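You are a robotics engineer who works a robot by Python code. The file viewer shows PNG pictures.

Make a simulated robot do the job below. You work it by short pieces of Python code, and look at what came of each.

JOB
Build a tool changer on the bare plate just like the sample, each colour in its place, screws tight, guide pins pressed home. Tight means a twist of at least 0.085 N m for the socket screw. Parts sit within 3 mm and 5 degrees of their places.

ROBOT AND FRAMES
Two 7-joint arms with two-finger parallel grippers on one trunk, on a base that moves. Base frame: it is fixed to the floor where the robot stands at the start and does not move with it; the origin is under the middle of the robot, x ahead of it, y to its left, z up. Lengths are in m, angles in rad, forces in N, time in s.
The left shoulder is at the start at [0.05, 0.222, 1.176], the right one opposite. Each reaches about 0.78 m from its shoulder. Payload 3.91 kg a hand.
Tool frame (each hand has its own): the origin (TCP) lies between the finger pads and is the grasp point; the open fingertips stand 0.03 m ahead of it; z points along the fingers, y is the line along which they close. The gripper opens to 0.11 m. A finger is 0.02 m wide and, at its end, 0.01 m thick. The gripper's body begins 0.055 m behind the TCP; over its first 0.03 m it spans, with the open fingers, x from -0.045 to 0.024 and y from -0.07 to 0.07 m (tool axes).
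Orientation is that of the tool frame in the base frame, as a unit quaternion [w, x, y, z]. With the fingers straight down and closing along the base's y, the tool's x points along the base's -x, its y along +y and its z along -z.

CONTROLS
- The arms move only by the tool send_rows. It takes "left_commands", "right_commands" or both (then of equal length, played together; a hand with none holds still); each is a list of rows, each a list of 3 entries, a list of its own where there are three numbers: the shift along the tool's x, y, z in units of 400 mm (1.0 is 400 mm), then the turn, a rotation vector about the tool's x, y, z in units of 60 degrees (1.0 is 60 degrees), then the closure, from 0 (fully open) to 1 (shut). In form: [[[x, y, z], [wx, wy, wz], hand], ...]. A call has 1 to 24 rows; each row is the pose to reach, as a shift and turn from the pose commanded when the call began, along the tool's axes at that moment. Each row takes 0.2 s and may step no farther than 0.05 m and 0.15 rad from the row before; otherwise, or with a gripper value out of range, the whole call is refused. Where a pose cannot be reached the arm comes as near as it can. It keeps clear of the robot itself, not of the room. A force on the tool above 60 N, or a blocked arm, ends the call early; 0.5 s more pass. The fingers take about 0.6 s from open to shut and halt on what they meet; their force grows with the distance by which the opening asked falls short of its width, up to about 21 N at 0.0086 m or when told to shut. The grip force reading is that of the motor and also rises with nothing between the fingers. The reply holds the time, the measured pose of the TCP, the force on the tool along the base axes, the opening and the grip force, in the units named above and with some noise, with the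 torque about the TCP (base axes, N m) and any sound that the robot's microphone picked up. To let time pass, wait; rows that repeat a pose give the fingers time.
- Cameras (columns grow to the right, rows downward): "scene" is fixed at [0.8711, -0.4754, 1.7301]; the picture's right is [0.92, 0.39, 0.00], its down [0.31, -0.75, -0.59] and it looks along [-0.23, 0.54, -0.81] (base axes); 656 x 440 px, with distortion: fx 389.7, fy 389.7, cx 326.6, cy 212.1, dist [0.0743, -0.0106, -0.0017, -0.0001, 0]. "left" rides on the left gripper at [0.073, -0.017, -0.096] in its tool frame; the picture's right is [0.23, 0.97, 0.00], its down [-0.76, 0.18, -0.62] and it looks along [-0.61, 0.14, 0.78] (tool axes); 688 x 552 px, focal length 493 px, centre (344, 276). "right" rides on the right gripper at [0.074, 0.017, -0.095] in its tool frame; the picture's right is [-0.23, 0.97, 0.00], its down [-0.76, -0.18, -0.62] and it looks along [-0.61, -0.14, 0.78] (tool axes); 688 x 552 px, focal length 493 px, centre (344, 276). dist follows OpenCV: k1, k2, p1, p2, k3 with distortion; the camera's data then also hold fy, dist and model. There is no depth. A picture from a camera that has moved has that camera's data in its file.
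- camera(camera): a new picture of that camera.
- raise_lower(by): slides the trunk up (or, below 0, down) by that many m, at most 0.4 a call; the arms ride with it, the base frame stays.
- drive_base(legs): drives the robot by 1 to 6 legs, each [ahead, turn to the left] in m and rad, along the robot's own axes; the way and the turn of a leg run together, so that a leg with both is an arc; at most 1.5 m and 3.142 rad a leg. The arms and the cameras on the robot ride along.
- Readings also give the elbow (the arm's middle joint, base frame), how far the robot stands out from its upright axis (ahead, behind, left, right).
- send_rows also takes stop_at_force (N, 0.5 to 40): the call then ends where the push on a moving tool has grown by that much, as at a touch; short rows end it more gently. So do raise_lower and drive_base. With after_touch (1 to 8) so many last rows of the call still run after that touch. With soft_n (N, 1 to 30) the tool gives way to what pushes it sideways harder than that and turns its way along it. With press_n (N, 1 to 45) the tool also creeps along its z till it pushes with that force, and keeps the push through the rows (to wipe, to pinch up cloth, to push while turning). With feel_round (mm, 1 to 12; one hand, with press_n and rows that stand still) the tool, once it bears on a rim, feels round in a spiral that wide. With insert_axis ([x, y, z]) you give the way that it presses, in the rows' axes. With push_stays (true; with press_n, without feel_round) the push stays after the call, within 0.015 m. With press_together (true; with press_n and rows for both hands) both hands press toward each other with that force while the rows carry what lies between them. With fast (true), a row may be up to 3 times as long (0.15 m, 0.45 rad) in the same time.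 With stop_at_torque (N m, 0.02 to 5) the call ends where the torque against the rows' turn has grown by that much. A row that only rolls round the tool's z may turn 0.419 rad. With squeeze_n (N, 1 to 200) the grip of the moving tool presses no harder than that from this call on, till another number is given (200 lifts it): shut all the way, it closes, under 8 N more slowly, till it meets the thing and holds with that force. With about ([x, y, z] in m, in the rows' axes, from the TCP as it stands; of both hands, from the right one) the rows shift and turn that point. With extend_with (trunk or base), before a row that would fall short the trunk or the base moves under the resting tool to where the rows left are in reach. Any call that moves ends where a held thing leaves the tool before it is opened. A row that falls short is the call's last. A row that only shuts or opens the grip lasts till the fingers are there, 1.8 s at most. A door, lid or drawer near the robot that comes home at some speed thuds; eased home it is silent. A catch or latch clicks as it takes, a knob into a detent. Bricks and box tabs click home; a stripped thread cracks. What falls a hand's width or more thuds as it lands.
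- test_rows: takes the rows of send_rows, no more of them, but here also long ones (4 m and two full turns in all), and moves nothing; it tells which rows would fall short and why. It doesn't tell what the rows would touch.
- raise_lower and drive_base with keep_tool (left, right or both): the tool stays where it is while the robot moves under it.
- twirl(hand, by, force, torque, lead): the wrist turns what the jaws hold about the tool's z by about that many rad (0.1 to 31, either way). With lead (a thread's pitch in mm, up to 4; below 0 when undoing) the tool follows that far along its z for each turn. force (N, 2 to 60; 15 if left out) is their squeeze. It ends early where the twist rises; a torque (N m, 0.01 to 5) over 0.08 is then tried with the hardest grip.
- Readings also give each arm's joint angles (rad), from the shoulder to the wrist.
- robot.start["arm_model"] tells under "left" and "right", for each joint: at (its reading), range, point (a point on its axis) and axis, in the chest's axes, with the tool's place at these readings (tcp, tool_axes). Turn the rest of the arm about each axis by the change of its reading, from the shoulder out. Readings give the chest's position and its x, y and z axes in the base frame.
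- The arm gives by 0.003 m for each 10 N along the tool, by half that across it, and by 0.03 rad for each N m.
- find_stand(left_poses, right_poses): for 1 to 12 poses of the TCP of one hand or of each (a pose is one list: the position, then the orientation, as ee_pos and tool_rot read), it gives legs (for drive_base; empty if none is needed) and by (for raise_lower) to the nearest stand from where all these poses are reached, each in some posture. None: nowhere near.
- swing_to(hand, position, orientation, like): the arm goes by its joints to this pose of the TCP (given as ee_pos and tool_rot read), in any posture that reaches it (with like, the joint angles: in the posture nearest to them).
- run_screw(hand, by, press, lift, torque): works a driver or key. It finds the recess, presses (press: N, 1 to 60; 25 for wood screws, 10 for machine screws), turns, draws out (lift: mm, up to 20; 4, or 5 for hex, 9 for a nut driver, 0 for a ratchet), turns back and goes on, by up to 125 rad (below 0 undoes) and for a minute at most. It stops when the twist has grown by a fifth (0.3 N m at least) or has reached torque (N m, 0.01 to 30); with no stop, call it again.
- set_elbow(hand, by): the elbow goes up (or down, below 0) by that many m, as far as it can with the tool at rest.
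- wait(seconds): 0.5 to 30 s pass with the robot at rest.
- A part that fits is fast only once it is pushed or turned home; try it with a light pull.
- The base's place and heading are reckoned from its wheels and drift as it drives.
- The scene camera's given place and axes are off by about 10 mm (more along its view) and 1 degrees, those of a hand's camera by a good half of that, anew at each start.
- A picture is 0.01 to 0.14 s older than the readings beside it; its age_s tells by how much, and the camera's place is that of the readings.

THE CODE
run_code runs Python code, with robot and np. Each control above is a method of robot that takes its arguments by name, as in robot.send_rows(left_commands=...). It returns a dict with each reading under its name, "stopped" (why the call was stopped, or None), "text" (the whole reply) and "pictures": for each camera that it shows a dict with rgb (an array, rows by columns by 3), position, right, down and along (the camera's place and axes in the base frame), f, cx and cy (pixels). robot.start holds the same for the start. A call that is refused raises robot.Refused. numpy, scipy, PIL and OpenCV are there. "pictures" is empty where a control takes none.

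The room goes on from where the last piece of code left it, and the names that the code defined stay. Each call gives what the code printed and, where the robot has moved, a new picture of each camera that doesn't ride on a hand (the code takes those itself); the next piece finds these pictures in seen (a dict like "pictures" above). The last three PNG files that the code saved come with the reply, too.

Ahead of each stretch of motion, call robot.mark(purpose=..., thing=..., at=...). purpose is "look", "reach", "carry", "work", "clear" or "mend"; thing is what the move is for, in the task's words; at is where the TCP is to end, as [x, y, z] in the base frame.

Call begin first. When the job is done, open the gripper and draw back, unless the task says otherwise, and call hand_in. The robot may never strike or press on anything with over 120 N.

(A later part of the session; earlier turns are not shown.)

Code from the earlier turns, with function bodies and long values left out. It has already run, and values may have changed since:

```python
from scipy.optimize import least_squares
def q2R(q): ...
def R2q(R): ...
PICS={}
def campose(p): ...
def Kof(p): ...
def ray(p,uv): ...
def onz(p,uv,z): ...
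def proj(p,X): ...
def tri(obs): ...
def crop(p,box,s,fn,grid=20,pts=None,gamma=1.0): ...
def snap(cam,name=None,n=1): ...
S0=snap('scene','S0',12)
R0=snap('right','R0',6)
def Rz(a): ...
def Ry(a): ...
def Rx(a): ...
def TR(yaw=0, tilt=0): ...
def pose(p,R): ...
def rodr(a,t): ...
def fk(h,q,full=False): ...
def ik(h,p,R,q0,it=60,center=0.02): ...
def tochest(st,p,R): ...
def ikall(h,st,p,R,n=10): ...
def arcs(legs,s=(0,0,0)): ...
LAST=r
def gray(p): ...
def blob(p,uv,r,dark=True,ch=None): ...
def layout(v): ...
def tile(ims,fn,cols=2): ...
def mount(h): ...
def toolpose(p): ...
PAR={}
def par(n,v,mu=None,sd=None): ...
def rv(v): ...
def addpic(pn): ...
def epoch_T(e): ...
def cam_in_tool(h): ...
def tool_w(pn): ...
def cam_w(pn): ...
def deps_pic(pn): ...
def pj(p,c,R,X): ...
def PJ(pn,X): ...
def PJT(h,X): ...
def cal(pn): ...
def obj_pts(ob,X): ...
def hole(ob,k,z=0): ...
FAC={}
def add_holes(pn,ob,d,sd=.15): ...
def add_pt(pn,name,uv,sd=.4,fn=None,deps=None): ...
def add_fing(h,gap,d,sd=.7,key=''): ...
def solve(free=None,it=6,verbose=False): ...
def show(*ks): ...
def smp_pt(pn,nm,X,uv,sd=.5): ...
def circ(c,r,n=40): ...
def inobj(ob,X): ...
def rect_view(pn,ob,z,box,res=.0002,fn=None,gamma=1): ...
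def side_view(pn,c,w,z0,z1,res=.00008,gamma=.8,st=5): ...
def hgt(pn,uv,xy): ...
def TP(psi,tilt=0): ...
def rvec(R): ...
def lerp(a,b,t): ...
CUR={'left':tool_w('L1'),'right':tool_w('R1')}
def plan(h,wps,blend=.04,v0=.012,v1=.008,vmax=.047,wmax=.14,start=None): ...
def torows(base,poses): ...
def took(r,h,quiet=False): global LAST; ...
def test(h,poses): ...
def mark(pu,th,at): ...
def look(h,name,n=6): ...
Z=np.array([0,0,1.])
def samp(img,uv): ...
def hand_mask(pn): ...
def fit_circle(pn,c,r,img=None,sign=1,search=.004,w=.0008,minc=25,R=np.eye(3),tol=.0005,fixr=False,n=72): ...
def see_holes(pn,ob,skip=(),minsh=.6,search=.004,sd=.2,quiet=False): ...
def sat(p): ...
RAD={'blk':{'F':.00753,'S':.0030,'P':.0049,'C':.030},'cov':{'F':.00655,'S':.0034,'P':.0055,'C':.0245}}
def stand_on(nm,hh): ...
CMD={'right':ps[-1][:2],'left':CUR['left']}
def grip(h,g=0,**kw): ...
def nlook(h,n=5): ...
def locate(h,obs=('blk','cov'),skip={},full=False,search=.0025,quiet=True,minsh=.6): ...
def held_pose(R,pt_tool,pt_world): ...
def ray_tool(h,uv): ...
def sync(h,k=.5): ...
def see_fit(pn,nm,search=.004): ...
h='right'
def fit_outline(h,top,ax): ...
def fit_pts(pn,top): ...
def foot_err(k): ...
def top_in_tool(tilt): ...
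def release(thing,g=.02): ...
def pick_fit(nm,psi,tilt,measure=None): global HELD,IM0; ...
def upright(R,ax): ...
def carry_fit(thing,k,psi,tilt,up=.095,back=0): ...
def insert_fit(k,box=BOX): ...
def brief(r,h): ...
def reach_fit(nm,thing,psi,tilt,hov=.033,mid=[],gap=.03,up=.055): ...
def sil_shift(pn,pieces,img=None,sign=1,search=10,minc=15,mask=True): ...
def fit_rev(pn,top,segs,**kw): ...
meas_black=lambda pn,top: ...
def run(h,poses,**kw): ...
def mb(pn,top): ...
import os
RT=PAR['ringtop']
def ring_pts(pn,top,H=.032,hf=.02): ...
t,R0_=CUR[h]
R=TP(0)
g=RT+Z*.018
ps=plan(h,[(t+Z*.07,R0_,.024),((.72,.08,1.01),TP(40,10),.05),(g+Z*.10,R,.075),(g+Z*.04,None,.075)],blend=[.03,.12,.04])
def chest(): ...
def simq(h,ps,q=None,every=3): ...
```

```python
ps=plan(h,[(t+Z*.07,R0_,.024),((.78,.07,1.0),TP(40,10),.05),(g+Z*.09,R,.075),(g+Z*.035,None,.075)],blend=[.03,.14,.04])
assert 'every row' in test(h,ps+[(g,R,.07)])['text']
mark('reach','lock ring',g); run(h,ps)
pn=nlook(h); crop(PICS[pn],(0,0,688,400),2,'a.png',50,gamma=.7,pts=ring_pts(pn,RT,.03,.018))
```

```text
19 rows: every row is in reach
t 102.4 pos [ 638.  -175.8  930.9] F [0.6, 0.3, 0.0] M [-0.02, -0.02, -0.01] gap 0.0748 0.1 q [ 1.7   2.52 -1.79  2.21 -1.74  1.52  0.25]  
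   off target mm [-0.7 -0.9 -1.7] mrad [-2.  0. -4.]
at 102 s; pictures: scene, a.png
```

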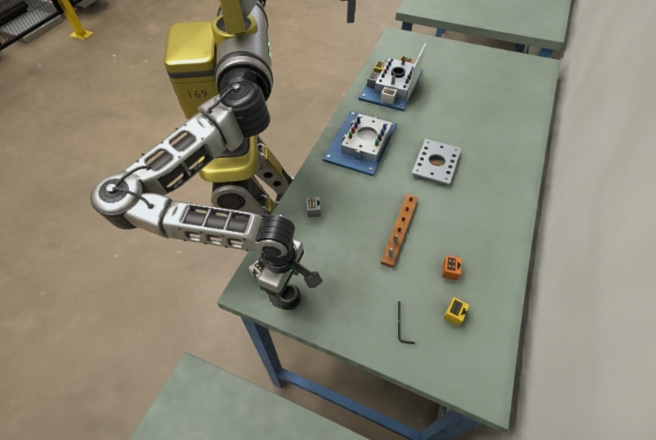

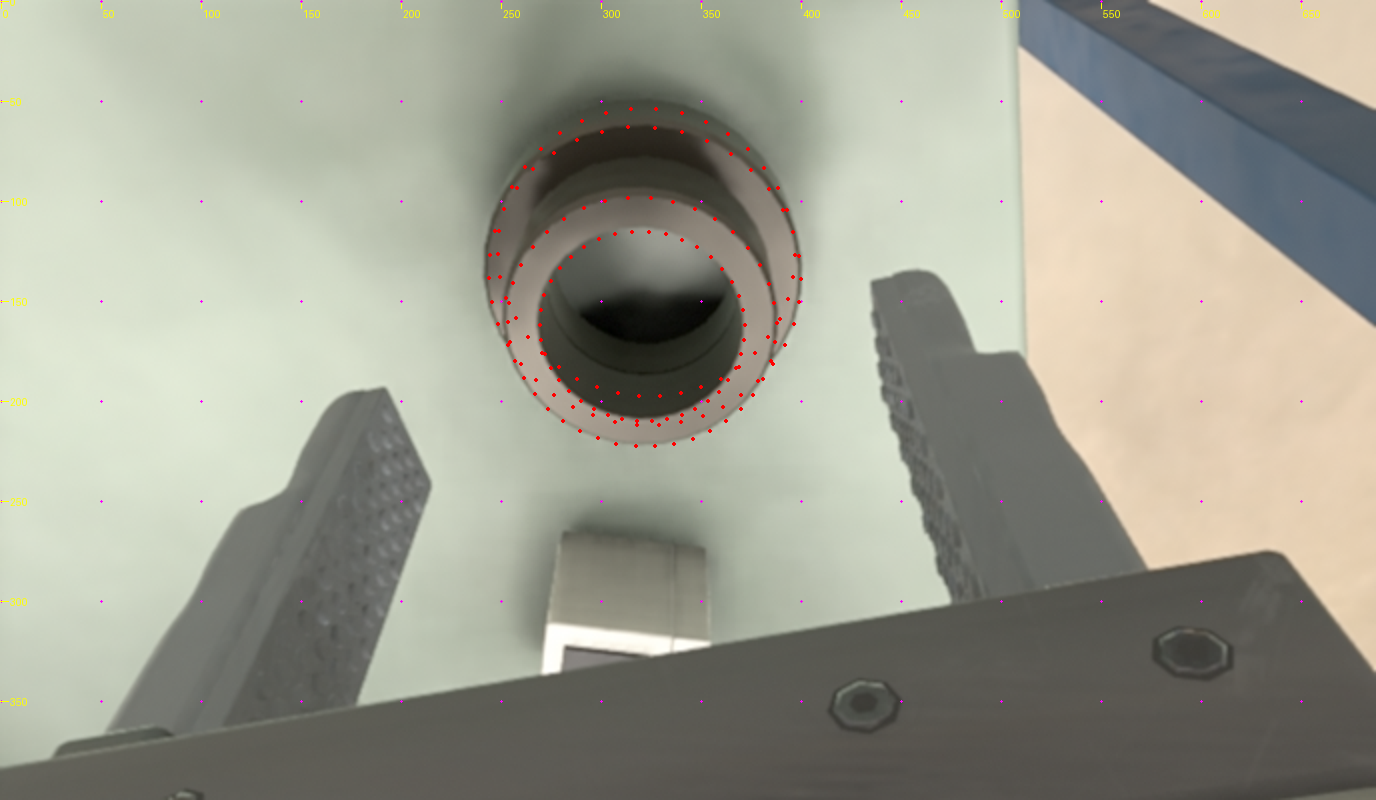

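```python
c,rr,sh=fit_circle(pn,RT,.018,search=.003,minc=12,tol=.001); print(c,rr,sh); add_pt(pn,'ringtop',PJ(pn,c)[0],.2); solve(['ringtop','n_'+pn]); RT=PAR['ringtop'].copy(); PNR=pn
sync(h,.5); R=TP(0); g=RT+Z*.017
run(h,plan(h,[(g+Z*.02,R,.066),(g,None,.06)],blend=.006))
pn=nlook(h); c,rr,sh=fit_circle(pn,RT,.018,search=.003,minc=12,tol=.001); print(c,rr,sh); add_pt(pn,'ringtop',PJ(pn,c)[0],.2); solve(['ringtop','n_'+pn,'n_'+PNR]); show('ringtop'); RT=PAR['ringtop'].copy()
t,R=tool_w(pn); print(1000*R.T@(RT-t))
crop(PICS[pn],(200,70,440,290),5,'a.png',20,gamma=.6,pts=ring_pts(pn,RT,.031,.017))
```

```text
[ 0.6393 -0.1747  0.8796] 0.017972958466126537 0.8472222222222222
t 103.6 pos [ 639.2 -175.3  897.1] F [0.8, 0.1, 0.0] M [-0.02, 0.02, -0.04] gap 0.0596 0.1 q [ 1.59  2.46 -1.9   2.17 -1.76  1.32  0.27]  
   off target mm [ 0.2 -0.5  0.8] mrad [6. 6. 0.]
[ 0.6392 -0.1759  0.8793] 0.018056207463539233 0.6805555555555556
ringtop [ 639.03 -175.2   879.03] +- [0.32 0.26 0.54]
[-0.1796  1.235  17.3423]
at 104 s; pictures: scene, a.png
```

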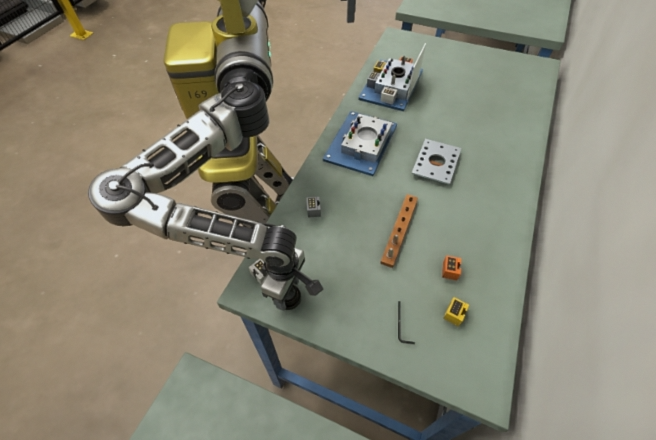

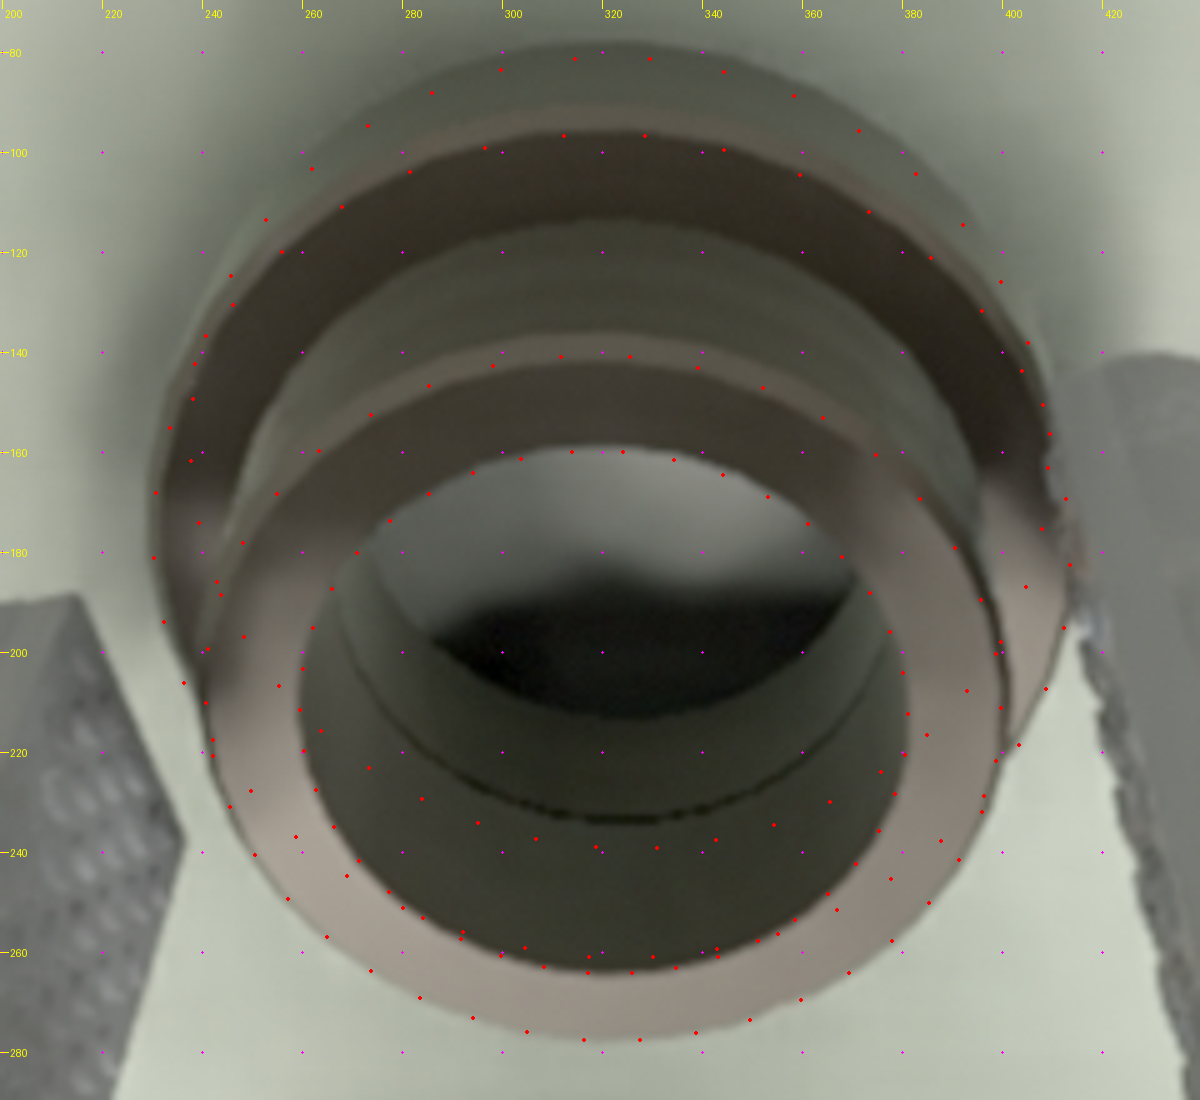

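```python
COLF=['Fn0','Fn1','Fn2','Ff0','Ff2','Ff3']
for k in COLF: par('o'+k,[0,0,.0203],sd=[.0004,.0004,.0003])
def see_tops(pn,ks=None,search=.0025):
    n=0
    for k in (ks or COLF):
        f=lambda k=k:hole('blk',k)+PAR['o'+k]
        c,rr,sh=fit_circle(pn,f(),.0025,sat(PICS[pn]),search=search,minc=20,tol=.0003)
        if sh>.7: add_pt(pn,'top'+k,PJ(pn,c)[0],.25,fn=f,deps=['blk','o'+k]); n+=1
    return n
for q in('R43','R44','R45','R49','R50','R51'): print(q,see_tops(q,[k for k in COLF if k!='Ff0'],.001),end=' ')
solve(verbose=1.5); show(*['o'+k for k in COLF])
def locate(h,obs=('blk','cov'),skip={'blk':['F']},full=False,search=.0025,quiet=True,minsh=.6,tops=True):
    pn=nlook(h); k=0
    for ob in obs: k+=len(see_holes(pn,ob,skip.get(ob,()),search=search,quiet=quiet,minsh=minsh))
    k2=see_tops(pn,search=search) if tops else 0
    solve(None if full else ['n_'+pn,'oFf0'],it=4); CUR[h]=tool_w(pn)
    print(pn,k,'holes',k2,'tops rms',[round(float(np.sqrt(np.mean(f()**2))),1) for kk,(f,d) in FAC.items() if kk[0]==pn],'n',(1000*PAR['n_'+pn]).round(2),'| true-cmd',(1000*(CUR[h][0]-CMD[h][0])).round(2),(1000*rvec(CUR[h][1]@CMD[h][1].T)).round(1))
    return pn
t,R=tool_w(pn); HELD=dict(top=R.T@(RT-t),ax=R.T@Z); HELD['top'][1]=0; HELD['ax'][1]=0
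grip(h); CUR[h]=CMD[h]; t=CUR[h][0]; HR=.030
R=upright(TP(0),HELD['ax']); tgt=held_pose(R,HELD['top'],hole('blk','C',HR+.024))
ps=plan(h,[(t+Z*.10,None),((.76,.08,1.005),None),(tgt+Z*.04,R),(tgt,R)],blend=[.04,.14,.03],v0=.005,vmax=.04)
assert 'every row' in test(h,ps)['text']
mark('carry','lock ring',tgt-Z*.038); run(h,ps)
pn=locate(h,skip={'blk':['F','C']})
def ring_err(pn):
    t,R=CUR[h]; c,rr,sh=fit_circle(pn,t+R@HELD['top'],.018,search=.001,minc=12,tol=.001,sign=1); c2,r2,s2=fit_circle(pn,t+R@HELD['top'],.0236,search=.001,minc=30,tol=.001,sign=1)
    e=t+R@(HELD['top']-HR*HELD['ax'])-hole('blk','C'); print('bore in tool',1000*R.T@(c-t),round(rr*1000,2),round(sh,2),'held',1000*HELD['top'],'foot-hole',(1000*e).round(2),'lean',(1000*(R@HELD['ax'])[:2]).round(1))
    top=t+R@HELD['top']
    crop(PICS[pn],(170,20,480,300),4,'a.png',20,gamma=.6,pts=PJ(pn,np.r_[circ(top,.018),circ(top,.0235),circ(top-Z*HR,.0303),circ(hole('blk','C'),.0303)]))
    return e
e=ring_err(pn)
for q in('R43','R49','R5'): print(fit_circle(q,hole('blk','C'),.0303,search=0,tol=.001),hole('blk','C'))
```

```text
R43 4 R44 4 R45 4 R49 4 R50 4 R51 3 {('S0', 'green1'): 1.5}
oFn0 [ 0.35 -0.28 20.18] +- [0.19 0.06 0.26]
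oFn1 [ 0.16 -0.25 20.21] +- [0.18 0.07 0.26]
oFn2 [-0.02  0.19 20.31] +- [0.17 0.1  0.25]
oFf0 [ 0.   0.  20.3] +- [0.4 0.4 0.3]
oFf2 [ 0.42  0.1  20.27] +- [0.06 0.11 0.28]
oFf3 [-0.   -0.04 20.28] +- [0.07 0.15 0.27]
t 104.3 pos [ 639.1 -175.2  897.1] F [0.1, -0.3, 0.6] M [0.09, 0.01, -0.02] gap 0.047 21.1 q [ 1.59  2.46 -1.9   2.17 -1.77  1.32  0.28]  ['right_mean force: [0.06, -0.27, 0.03]']
   off target mm [-0.2 -0.5  0.8] mrad [-3.6 -1.9  0.1]
23 rows: every row is in reach
t 109.4 pos [633.  379.2 968.2] F [0.0, 0.1, -2.1] M [-0.01, -0.02, -0.02] gap 0.047 21.1 q [ 1.45  0.4  -1.5   1.9  -1.67  1.62  2.03]  
   off target mm [-0.3 -1.1  1.5] mrad [ 2.  -1.9 -0. ]
R54 4 holes 2 tops rms [0.3, 0.0, 0.1] n [-0.24  0.23 -0.53  0.15  0.13  0.  ] | true-cmd [-0.55 -0.04  0.66] [ 2.  -2.4  0.2]
bore in tool [-0.8591 -0.6429 17.3391] 17.77 0.35 held [-0.1869  0.     17.3355] foot-hole [-0.44  0.06 24.66] lean [-2.4 -2. ]
(array([0.6331, 0.3802, 0.8953]), np.float64(0.030282003482270795), np.float64(0.4861111111111111)) [0.633  0.3803 0.8953]
(array([0.6331, 0.3802, 0.8953]), np.float64(0.030290729794894045), np.float64(0.75)) [0.633  0.3803 0.8953]
(array([0.6331, 0.3804, 0.8953]), np.float64(0.03026565239316112), np.float64(0.375)) [0.633  0.3803 0.8953]
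at 109 s; pictures: scene, a.png
```

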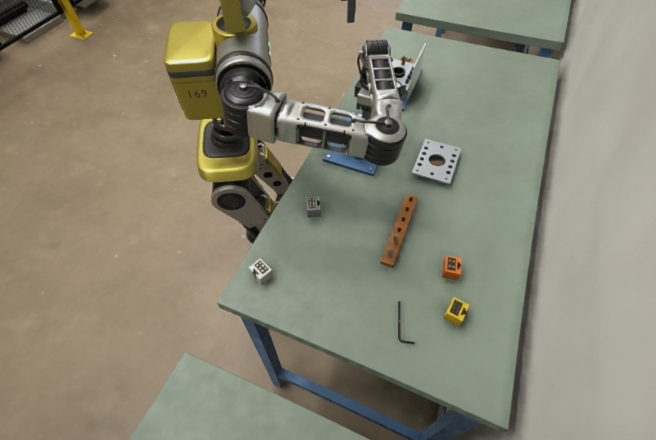

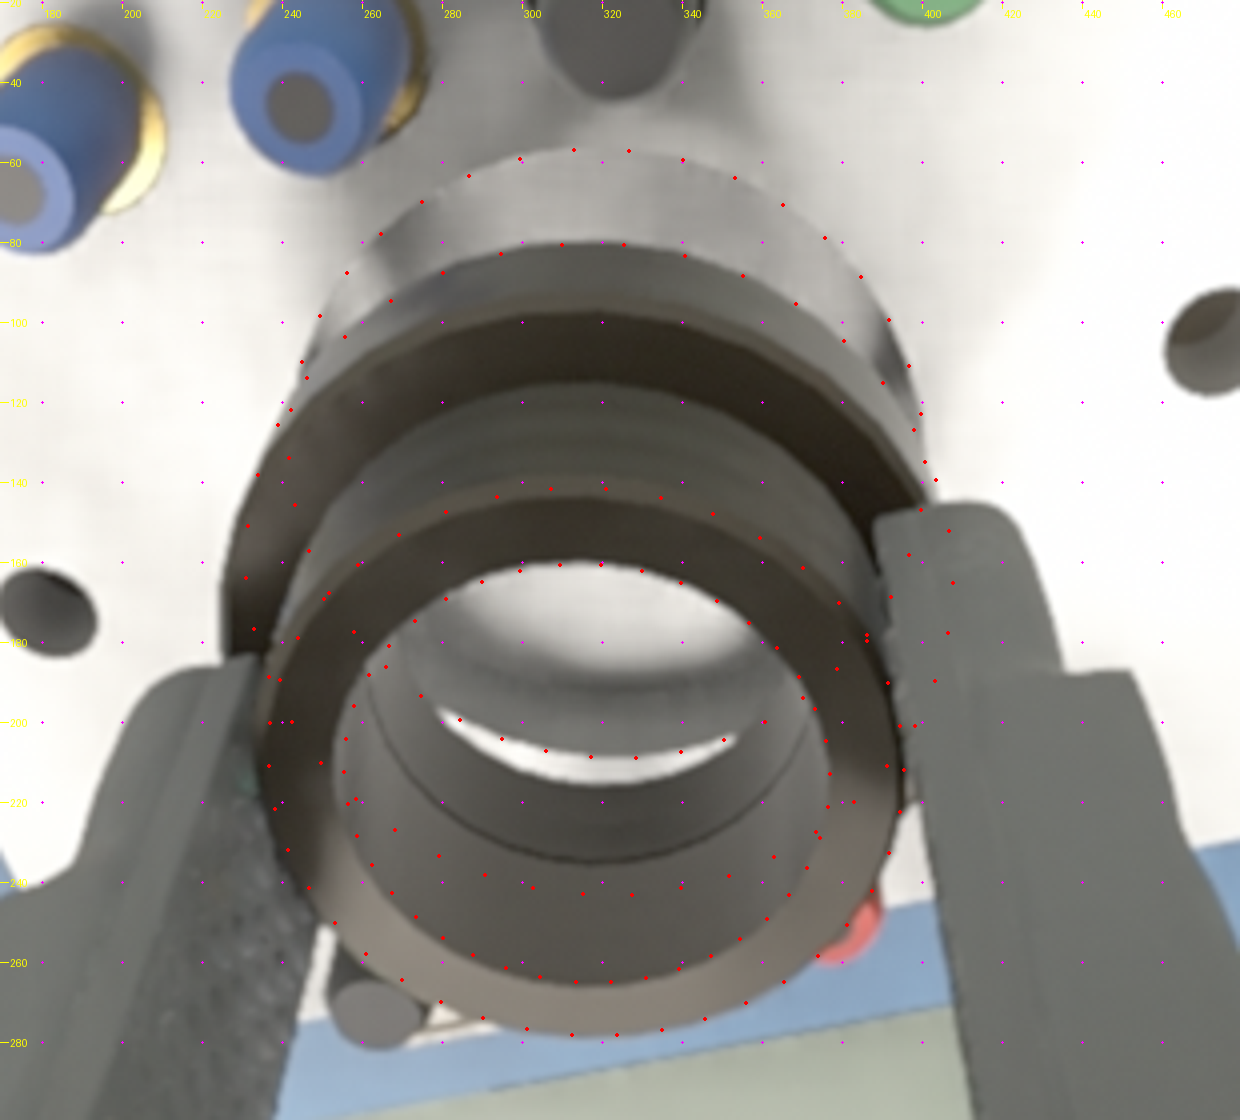

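```python
HELD['top']+=[-.0001,-.00035,0]
R=upright(CUR[h][1],HELD['ax'])
run(h,plan(h,[(held_pose(R,HELD['top'],hole('blk','C',HR+.0025)),R)],v0=.008,v1=.004))
pn=locate(h,skip={'blk':['F','C']}); e=ring_err(pn); t,R=CUR[h]
c=t-e; r=run(h,[(c+Z*z,R,0) for z in(.0015,-.002,-.007,-.012,-.0145)],stop_at_force=6)
pn=locate(h,skip={'blk':['F','C']}); e=ring_err(pn)
```

```text
t 110.5 pos [633.9 378.8 944.3] F [0.1, -0.5, -3.2] M [-0.03, -0.04, 0.01] gap 0.047 21.8 q [ 1.41  0.41 -1.53  1.9  -1.71  1.59  2.02]  
   off target mm [ 0.5 -1.1 -0.9] mrad [ 2.  -1.9 -0.2]
R55 4 holes 5 tops rms [0.4, 0.4, 0.4, 0.1, 0.1, 0.0] n [-1.09  0.72  0.37  0.01  0.62 -0.59] | true-cmd [-0.74 -0.55  0.73] [ 3.7 -4.   0.2]
bore in tool [-0.3731 -0.4203 17.336 ] 18.2 0.4 held [-0.2869 -0.35   17.3355] foot-hole [-0.16 -0.47  2.57] lean [-1.6 -1.7]
t 111.8 pos [633.3 379.6 941.1] F [-1.0, -0.5, -2.1] M [-0.02, 0.02, 0.0] gap 0.047 21.1 q [ 1.4   0.4  -1.54  1.89 -1.72  1.58  2.02] stopped in row 4 (right hand): the force on the tool changed by as much as was asked; the commanded pose now l 
   off target mm [-0.  -0.2 12.9] mrad [ 0.3 -0.2 -0.2]
R56 4 holes 5 tops rms [0.4, 0.4, 0.4, 0.1, 0.1, 0.2] n [-0.17  0.16 -0.63  0.55 -0.31  0.02] | true-cmd [-1.21 -0.48 -0.19] [ 3.2 -3.2  0.3]
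bore in tool [-0.4666 -0.4481 17.3365] 18.13 0.49 held [-0.2869 -0.35   17.3355] foot-hole [-0.58 -0.01 -1.77] lean [-0.9 -1.2]
at 112 s; pictures: scene, a.png
```

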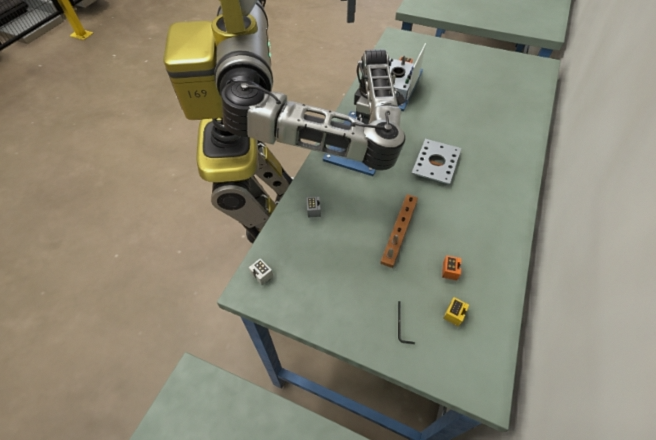

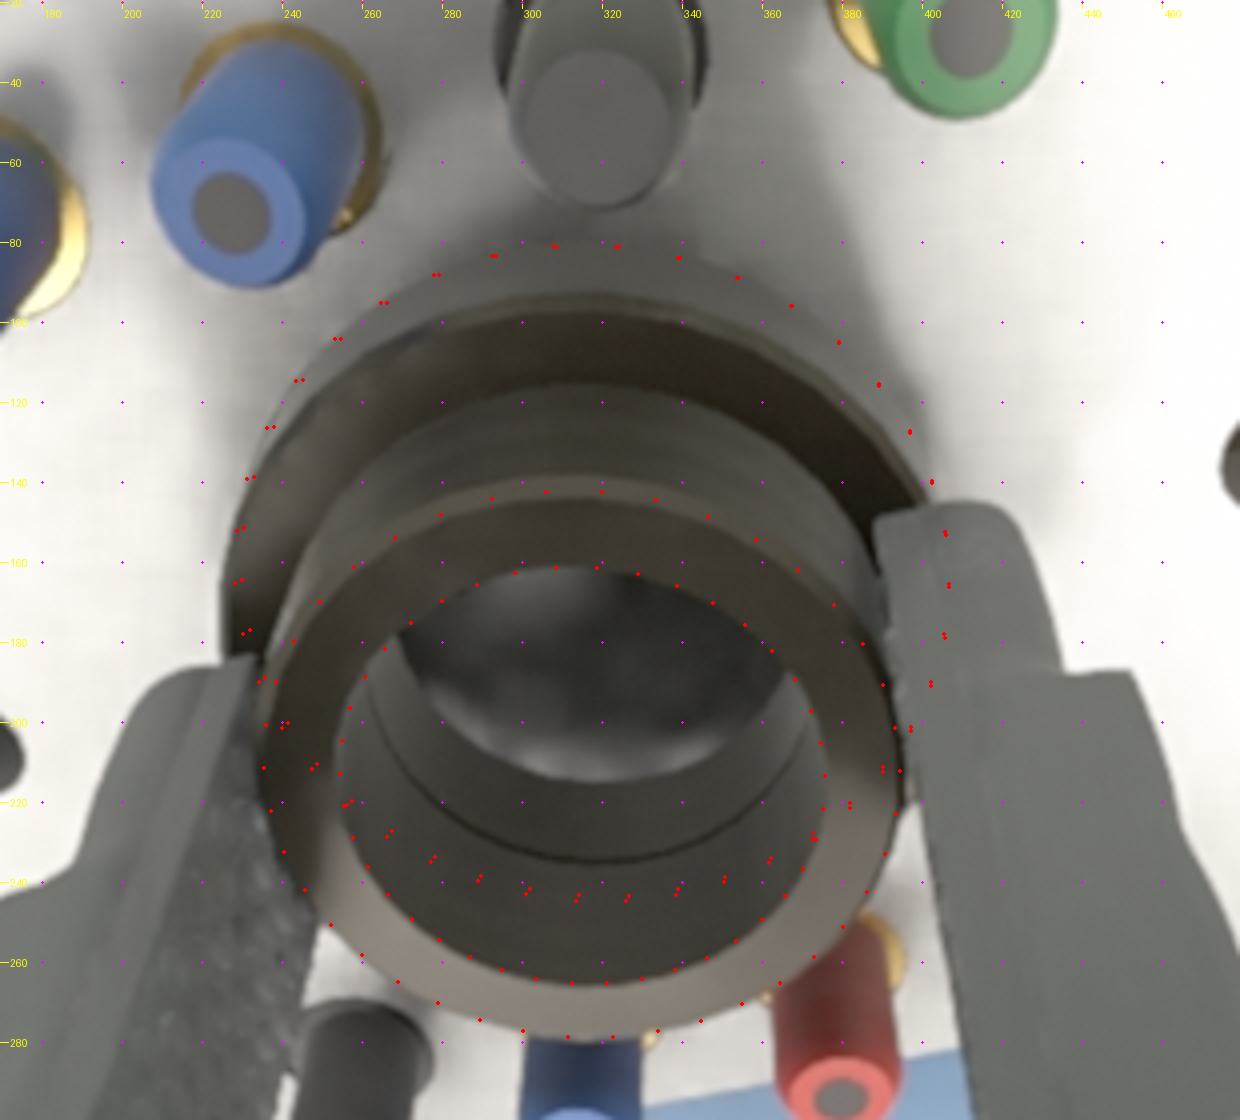

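```python
t,R=CUR[h]; c=t-e; r=run(h,[(c+Z*z,R,0) for z in(-.0015,-.003,-.007,-.012,-.0145)],stop_at_force=8)
pn=locate(h,skip={'blk':['F','C']}); e=ring_err(pn)
```

```text
t 113.1 pos [632.6 380.7 929.4] F [-3.6, -0.3, -2.2] M [0.0, 0.08, 0.01] gap 0.047 20.8 q [ 1.38  0.4  -1.55  1.88 -1.74  1.56  2.01]  
   off target mm [-0.8  0.9  1.2] mrad [ 0.8  7.  -0.3]
R57 4 holes 3 tops rms [0.4, 0.2, 0.3, 0.3] n [ 0.11  0.31  0.26 -0.   -0.09  1.2 ] | true-cmd [-1.48  0.39  0.95] [3.9 3.6 1.9]
bore in tool [-0.511  -0.4299 17.3383] 18.17 0.43 held [-0.2869 -0.35   17.3355] foot-hole [ -0.63   0.85 -13.36] lean [ 6.  -1.9]
at 113 s; pictures: scene, a.png
```

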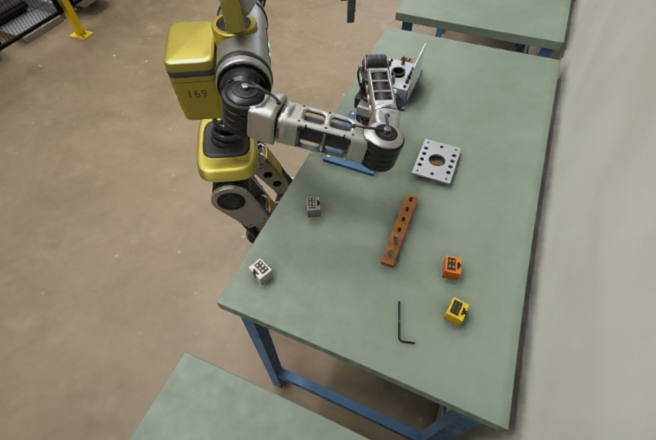

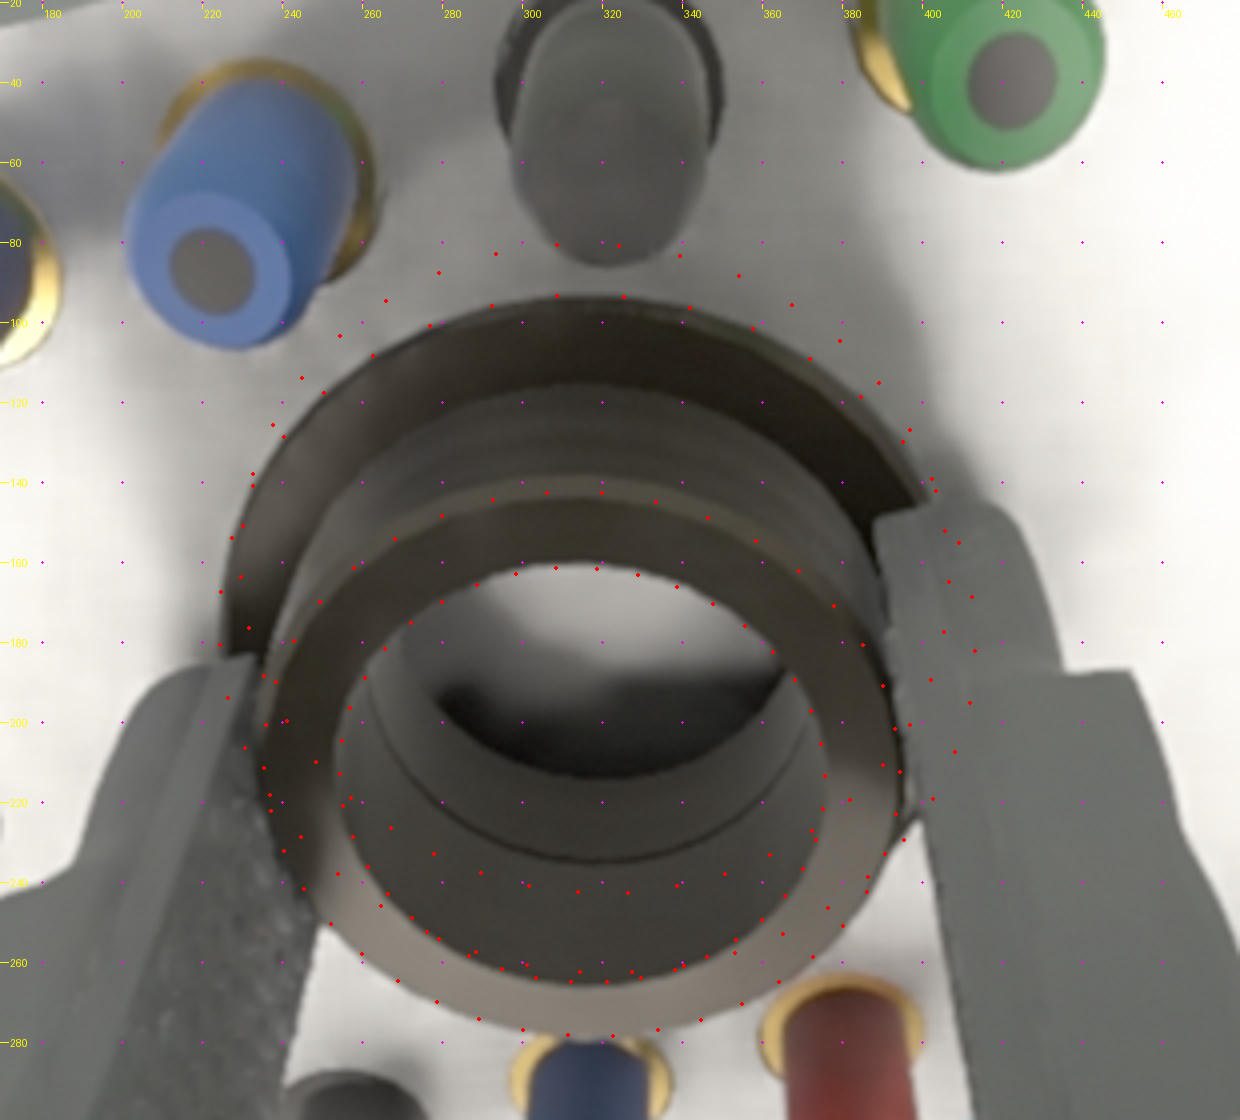

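```python
t,R=CUR[h]; r=run(h,[(t+[-.0005,0,-.0012],R,0),(t+[-.0006,0,-.0026],R,0)],stop_at_force=6)
pn=locate(h,skip={'blk':['F','C']}); e=ring_err(pn)
crop(PICS[pn],(170,60,480,300),2.5,'a.png',0,gamma=.6)
# cover geometry
for q in('R2','R3'):
    print(q,fit_circle(q,hole('cov','C'),.0245,search=0))
tile([crop(PICS['R2'],(400,0,688,140),5,None,20,pts=PJ('R2',np.r_[circ(hole('cov','C'),.0245),circ(hole('cov','C',-.006),.0245)])),crop(PICS['R5'],(600,0,688,290),3,None,20,pts=PJ('R5',obj_pts('cov',[[-.055,y,z] for y in np.linspace(-.075,.075,31) for z in(0,-.006)]))).rotate(90,expand=True)],'b.png',1)
```

```text
t 113.7 pos [634.  379.6 928.9] F [-1.5, 0.6, 1.2] M [0.16, 0.1, 0.03] gap 0.047 20.8 q [ 1.38  0.4  -1.56  1.88 -1.75  1.56  2.01]  
   off target mm [ 1.5 -1.1  2.2] mrad [ 0.1 -3.9  0.1]
R58 4 holes 3 tops rms [0.6, 0.3, 0.1, 0.1] n [-1.02  0.65 -0.25  0.02  0.91 -0.23] | true-cmd [-0.97  0.26  2.55] [4.8 0.4 2.2]
bore in tool [-0.486  -0.4378 17.3375] 18.17 0.42 held [-0.2869 -0.35   17.3355] foot-hole [ -0.57   0.76 -14.37] lean [ 2.8 -2.8]
R2 (array([0.8531, 0.3819, 0.8674]), np.float64(0.02458535977109195), np.float64(0.6805555555555556))
R3 (array([0.8531, 0.3819, 0.8674]), np.float64(0.02465149910554678), np.float64(0.5416666666666666))
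at 114 s; pictures: scene, a.png, b.png
```

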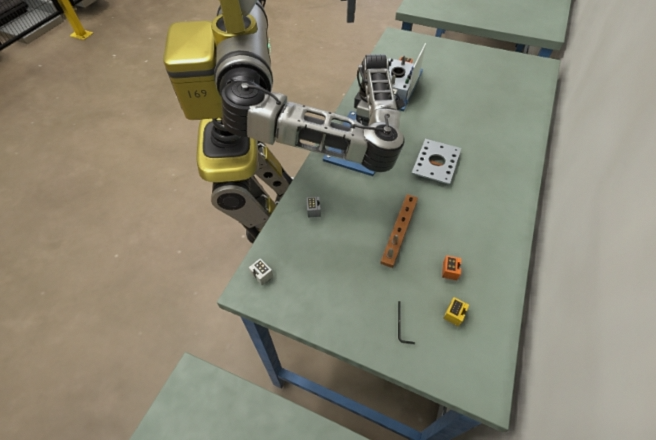

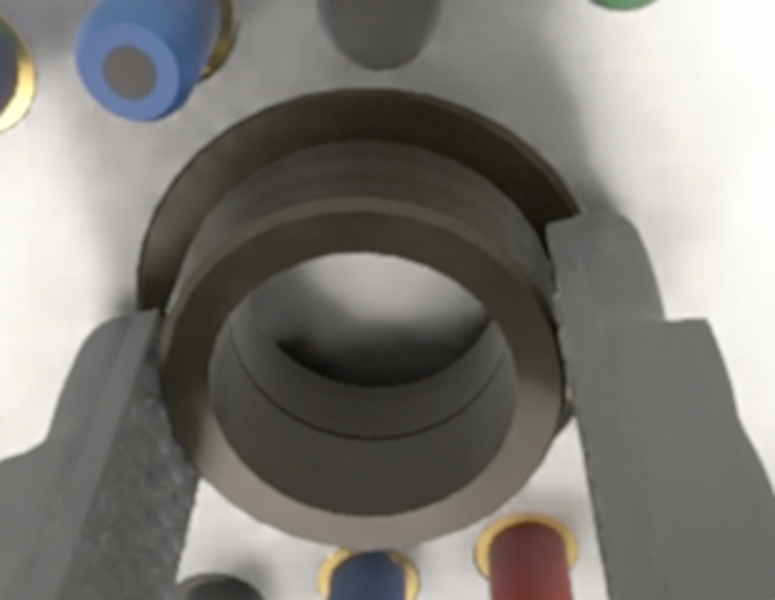

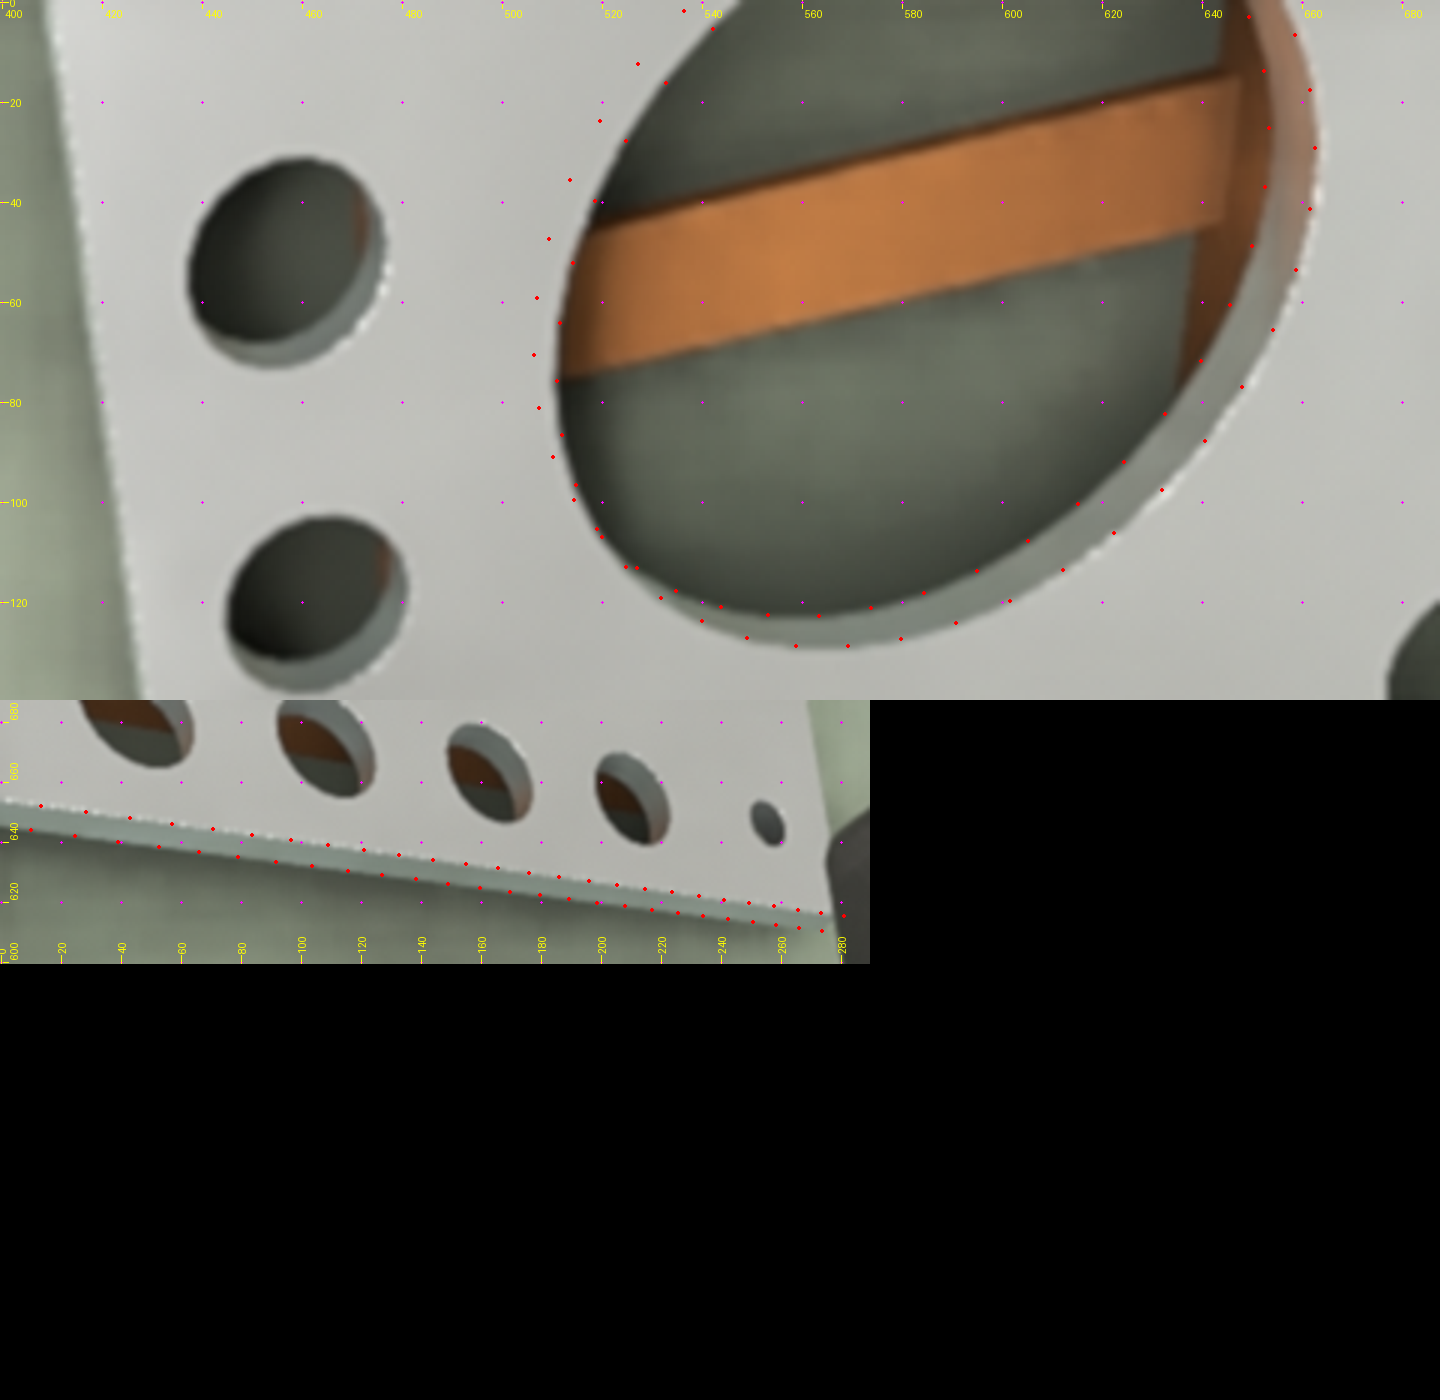

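```python
sync(h,.3); mark('clear','lock ring',CUR[h][0]+Z*.04); grip(h,.058); CUR[h]=CMD[h]
solve(); show('cov','blk','fing')
t,R0_=CUR[h]; R=TP(np.degrees(PAR['cov'][3])); g=obj_pts('cov',[0,-.0487,.0302-.0048])[0]
ps=plan(h,[(t+Z*.05,R0_,.06),(g+Z*.075,R,.068),(g+Z*.016,None,.068)],blend=.03)
assert 'every row' in test(h,ps+[(g,R,.07)])['text']
mark('reach','cover plate',g); run(h,ps)
pn=locate(h,skip={'blk':['F','C']},quiet=False,full=True); print(1000*inobj('cov',CUR[h][0]))
crop(PICS[pn],(0,0,688,400),1.6,'a.png',0)
```

```text
t 114.7 pos [634.2 379.5 929. ] F [-0.1, -0.4, -0.6] M [0.02, 0.01, 0.03] gap 0.0584 0.1 q [ 1.38  0.4  -1.55  1.88 -1.75  1.56  2.01]  ['right_mean force: [-0.38, -0.14, -0.84]']
   off target mm [ 0.5 -0.9  2.5] mrad [ 2.6 -0.4  1.3]
cov [853.09 381.72 867.28   7.7 ] +- [0.11 0.15 0.27 0.66]
blk [633.03 380.04 895.26   7.67] +- [0.09 0.1  0.26 0.6 ]
fing [ 9.87  0.9  29.96] +- [0.07 0.1  0.29]
11 rows: every row is in reach
t 117.2 pos [855.  330.2 907.1] F [-0.6, 0.4, 0.0] M [0.02, 0.0, 0.01] gap 0.0663 0.0 q [ 1.37  0.56 -1.5   1.28 -1.72  1.48  1.25]  
   off target mm [ 1.5 -2.8 -1.6] mrad [ 0.  -4.   4.3]
R59 blk 
R59 cov C d48.93 0.67 [0.55, -1.42] P- d11.05 1.00 [0.47, -1.24] P+ d10.92 1.00 [0.51, -1.58] Sn- d6.78 1.00 [0.64, -1.25] Fn0 d12.92 1.00 [0.66, -1.32] Fn1 d12.91 1.00 [0.67, -1.39] Sf- d7.11 0.94 [0.3, -1.25] Ff0 d13.27 1.00 [0.33, -1.26] Ff1 d13.12 1.00 [0.35, -1.33] Ff2 d13.10 1.00 [0.35, -1.4] Ff3 d13.07 0.64 [0.32, -1.46]
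R59 11 holes 0 tops rms [0.4] n [-0.2   0.98  0.4   0.25  0.82  0.05] | true-cmd [ 0.74 -1.15 -1.33] [ 1.4 -2.1  5.1]
[  0.7845 -49.7014  40.1121]
at 117 s; pictures: scene, a.png
```

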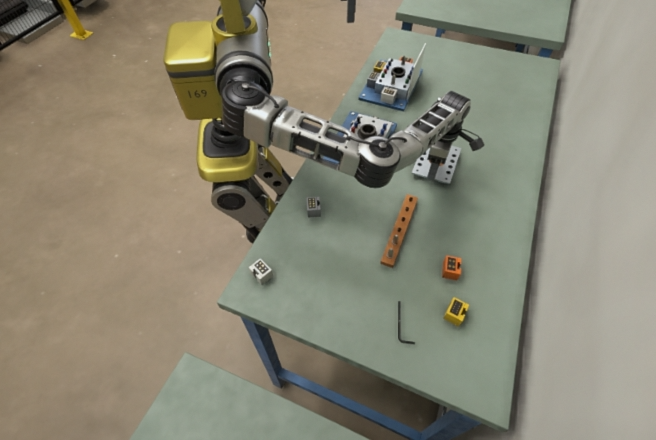

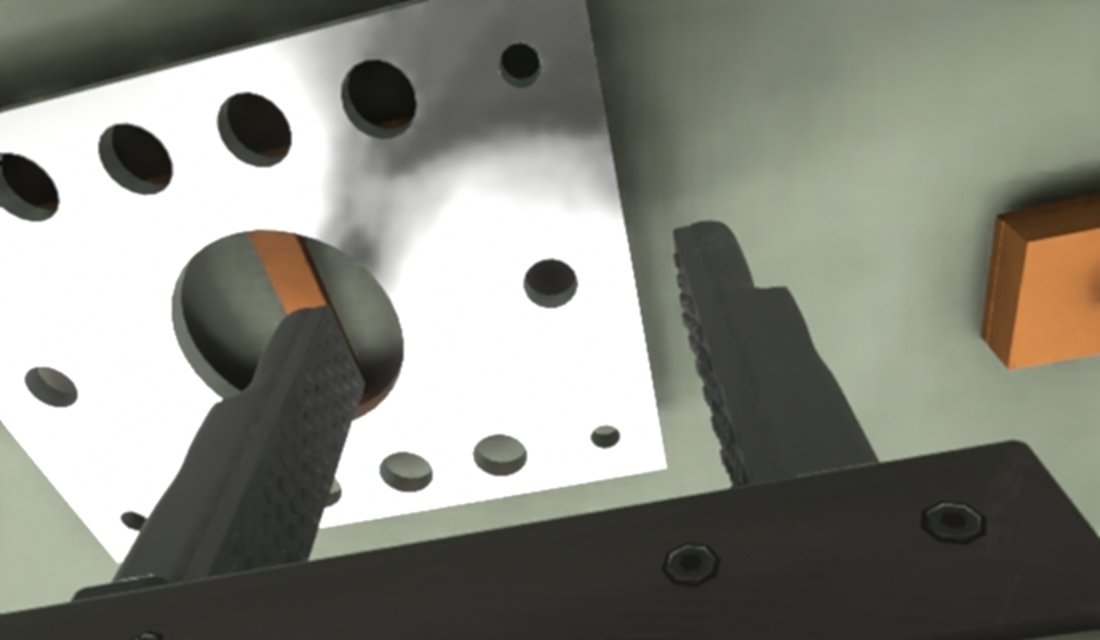

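```python
sync(h,.7); g=obj_pts('cov',[0,-.0487,.025])[0]
run(h,plan(h,[(g,R,.061)],v0=.008,v1=.004))
pn=locate(h,skip={'blk':['F','C']}); x=1000*inobj('cov',CUR[h][0]); print(x)
assert abs(x[0])<1.2 and abs(x[1]+48.7)<1.6 and 24<x[2]<26
t,Rt=CUR[h]; HC=(Rt.T@(PAR['cov'][:3]-t),Rt.T@rv([0,0,PAR['cov'][3]]))
def fit_cover(pn,HC,search=.002,skip=()):
    t,Rt=tool_w(pn); L=layout(PAR['lay']); X=[];U=[]
    for k in L:
        if k in skip: continue
        x=np.array([*L[k],0]); c,rr,sh=fit_circle(pn,t+Rt@(HC[0]+HC[1]@x),RAD['cov'][k[0]],search=search,R=Rt@HC[1])
        if sh>.6: X.append(x);U.append(PJ(pn,c)[0])
    X=np.array(X);U=np.array(U)
    s=least_squares(lambda v:(PJT(h,HC[0]+v[:3]+X@(rv(v[3:])@HC[1]).T)-U).ravel(),np.zeros(6),loss='soft_l1',f_scale=.3,x_scale=1e-3)
    print(len(X),'holes; moved in hand',(1000*s.x).round(2),'rms',np.sqrt(np.mean(s.fun**2)).round(2))
    return HC[0]+s.x[:3],rv(s.x[3:])@HC[1]
grip(h); pn=nlook(h); HC=fit_cover(pn,HC)
CUR[h]=CMD[h]; t,Rt=CUR[h]; mark('carry','cover plate',obj_pts('blk',[0,-.0487,.047])[0])
run(h,plan(h,[(t+Z*.02,Rt)],v0=.002,v1=.008))
pn=nlook(h); HC=fit_cover(pn,HC,.004); print(1000*HC[0])
crop(PICS[pn],(0,0,688,400),1.6,'a.png',0)
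```

```text
t 118.3 pos [853.6 331.8 893.7] F [0.0, -0.3, -0.4] M [0.0, -0.03, 0.01] gap 0.0622 0.1 q [ 1.35  0.55 -1.51  1.26 -1.73  1.46  1.25]  
   off target mm [ 0.2 -1.1  1.5] mrad [2.  4.  0.3]
R60 9 holes 0 tops rms [0.4] n [ 0.11  1.45  0.56 -0.47  1.04 -2.8 ] | true-cmd [-0.26  1.61  1.35] [-0.2  5.  -3.3]
[ -0.2466 -47.0857  26.3528]
Traceback (most recent call last):
  File "code50", line 5, in <module>
    assert abs(x[0])<1.2 and abs(x[1]+48.7)<1.6 and 24<x[2]<26
           ^^^^^^^^^^^^^^^^^^^^^^^^^^^^^^^^^^^^^^^^^^^^^^^^^^^
AssertionError
at 118 s; pictures: scene
```

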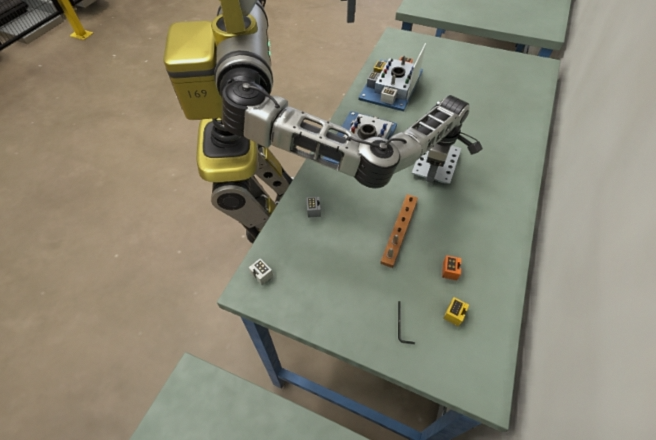

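```python
def fit_cover(pn,HC,search=.002,skip=()):
    t,Rt=tool_w(pn); L=layout(PAR['lay']); X=[];U=[]
    for k in L:
        if k in skip: continue
        x=np.array([*L[k],0]); c,rr,sh=fit_circle(pn,t+Rt@(HC[0]+HC[1]@x),RAD['cov'][k[0]],search=search,R=Rt@HC[1])
        if sh>.6: X.append(x);U.append(PJ(pn,c)[0])
    X=np.array(X);U=np.array(U)
    s=least_squares(lambda v:(PJT(h,HC[0]+v[:3]+X@(rv(v[3:])@HC[1]).T)-U).ravel(),np.zeros(6),loss='soft_l1',f_scale=.3,x_scale=1e-3)
    print(len(X),'holes; moved in hand',(1000*s.x).round(2),'rms',np.sqrt(np.mean(s.fun**2)).round(2))
    return HC[0]+s.x[:3],rv(s.x[3:])@HC[1]
Rt=CUR[h][1]
run(h,[(g,Rt,.061),(g,Rt,.057),(g,Rt,0)])
t,Rt=CUR[h]; HC=(Rt.T@(PAR['cov'][:3]-t),Rt.T@rv([0,0,PAR['cov'][3]]))
pn=nlook(h); HC=fit_cover(pn,HC,.003); print(1000*HC[0],1000*rvec(TP(0)@HC[1]))
crop(PICS[pn],(0,0,688,400),1.6,'a.png',0)
```

```text
t 119.2 pos [853.5 331.3 891.9] F [1.1, 0.7, 0.2] M [-0.08, 0.07, 0.02] gap 0.0496 21.1 q [ 1.35  0.55 -1.51  1.26 -1.74  1.46  1.24]  ['right_mean force: [-0.02, 0.11, 0.37]']
   off target mm [ 0.1 -1.6 -0.3] mrad [ 2.2 -1.   3.6]
8 holes; moved in hand [-0.22  0.23 -0.76  3.06 -0.83 -1.21] rms 0.05
[ -0.1579 -49.9853  24.0024] [ 1.044  -3.1632  0.5285]
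at 119 s; pictures: scene, a.png
```

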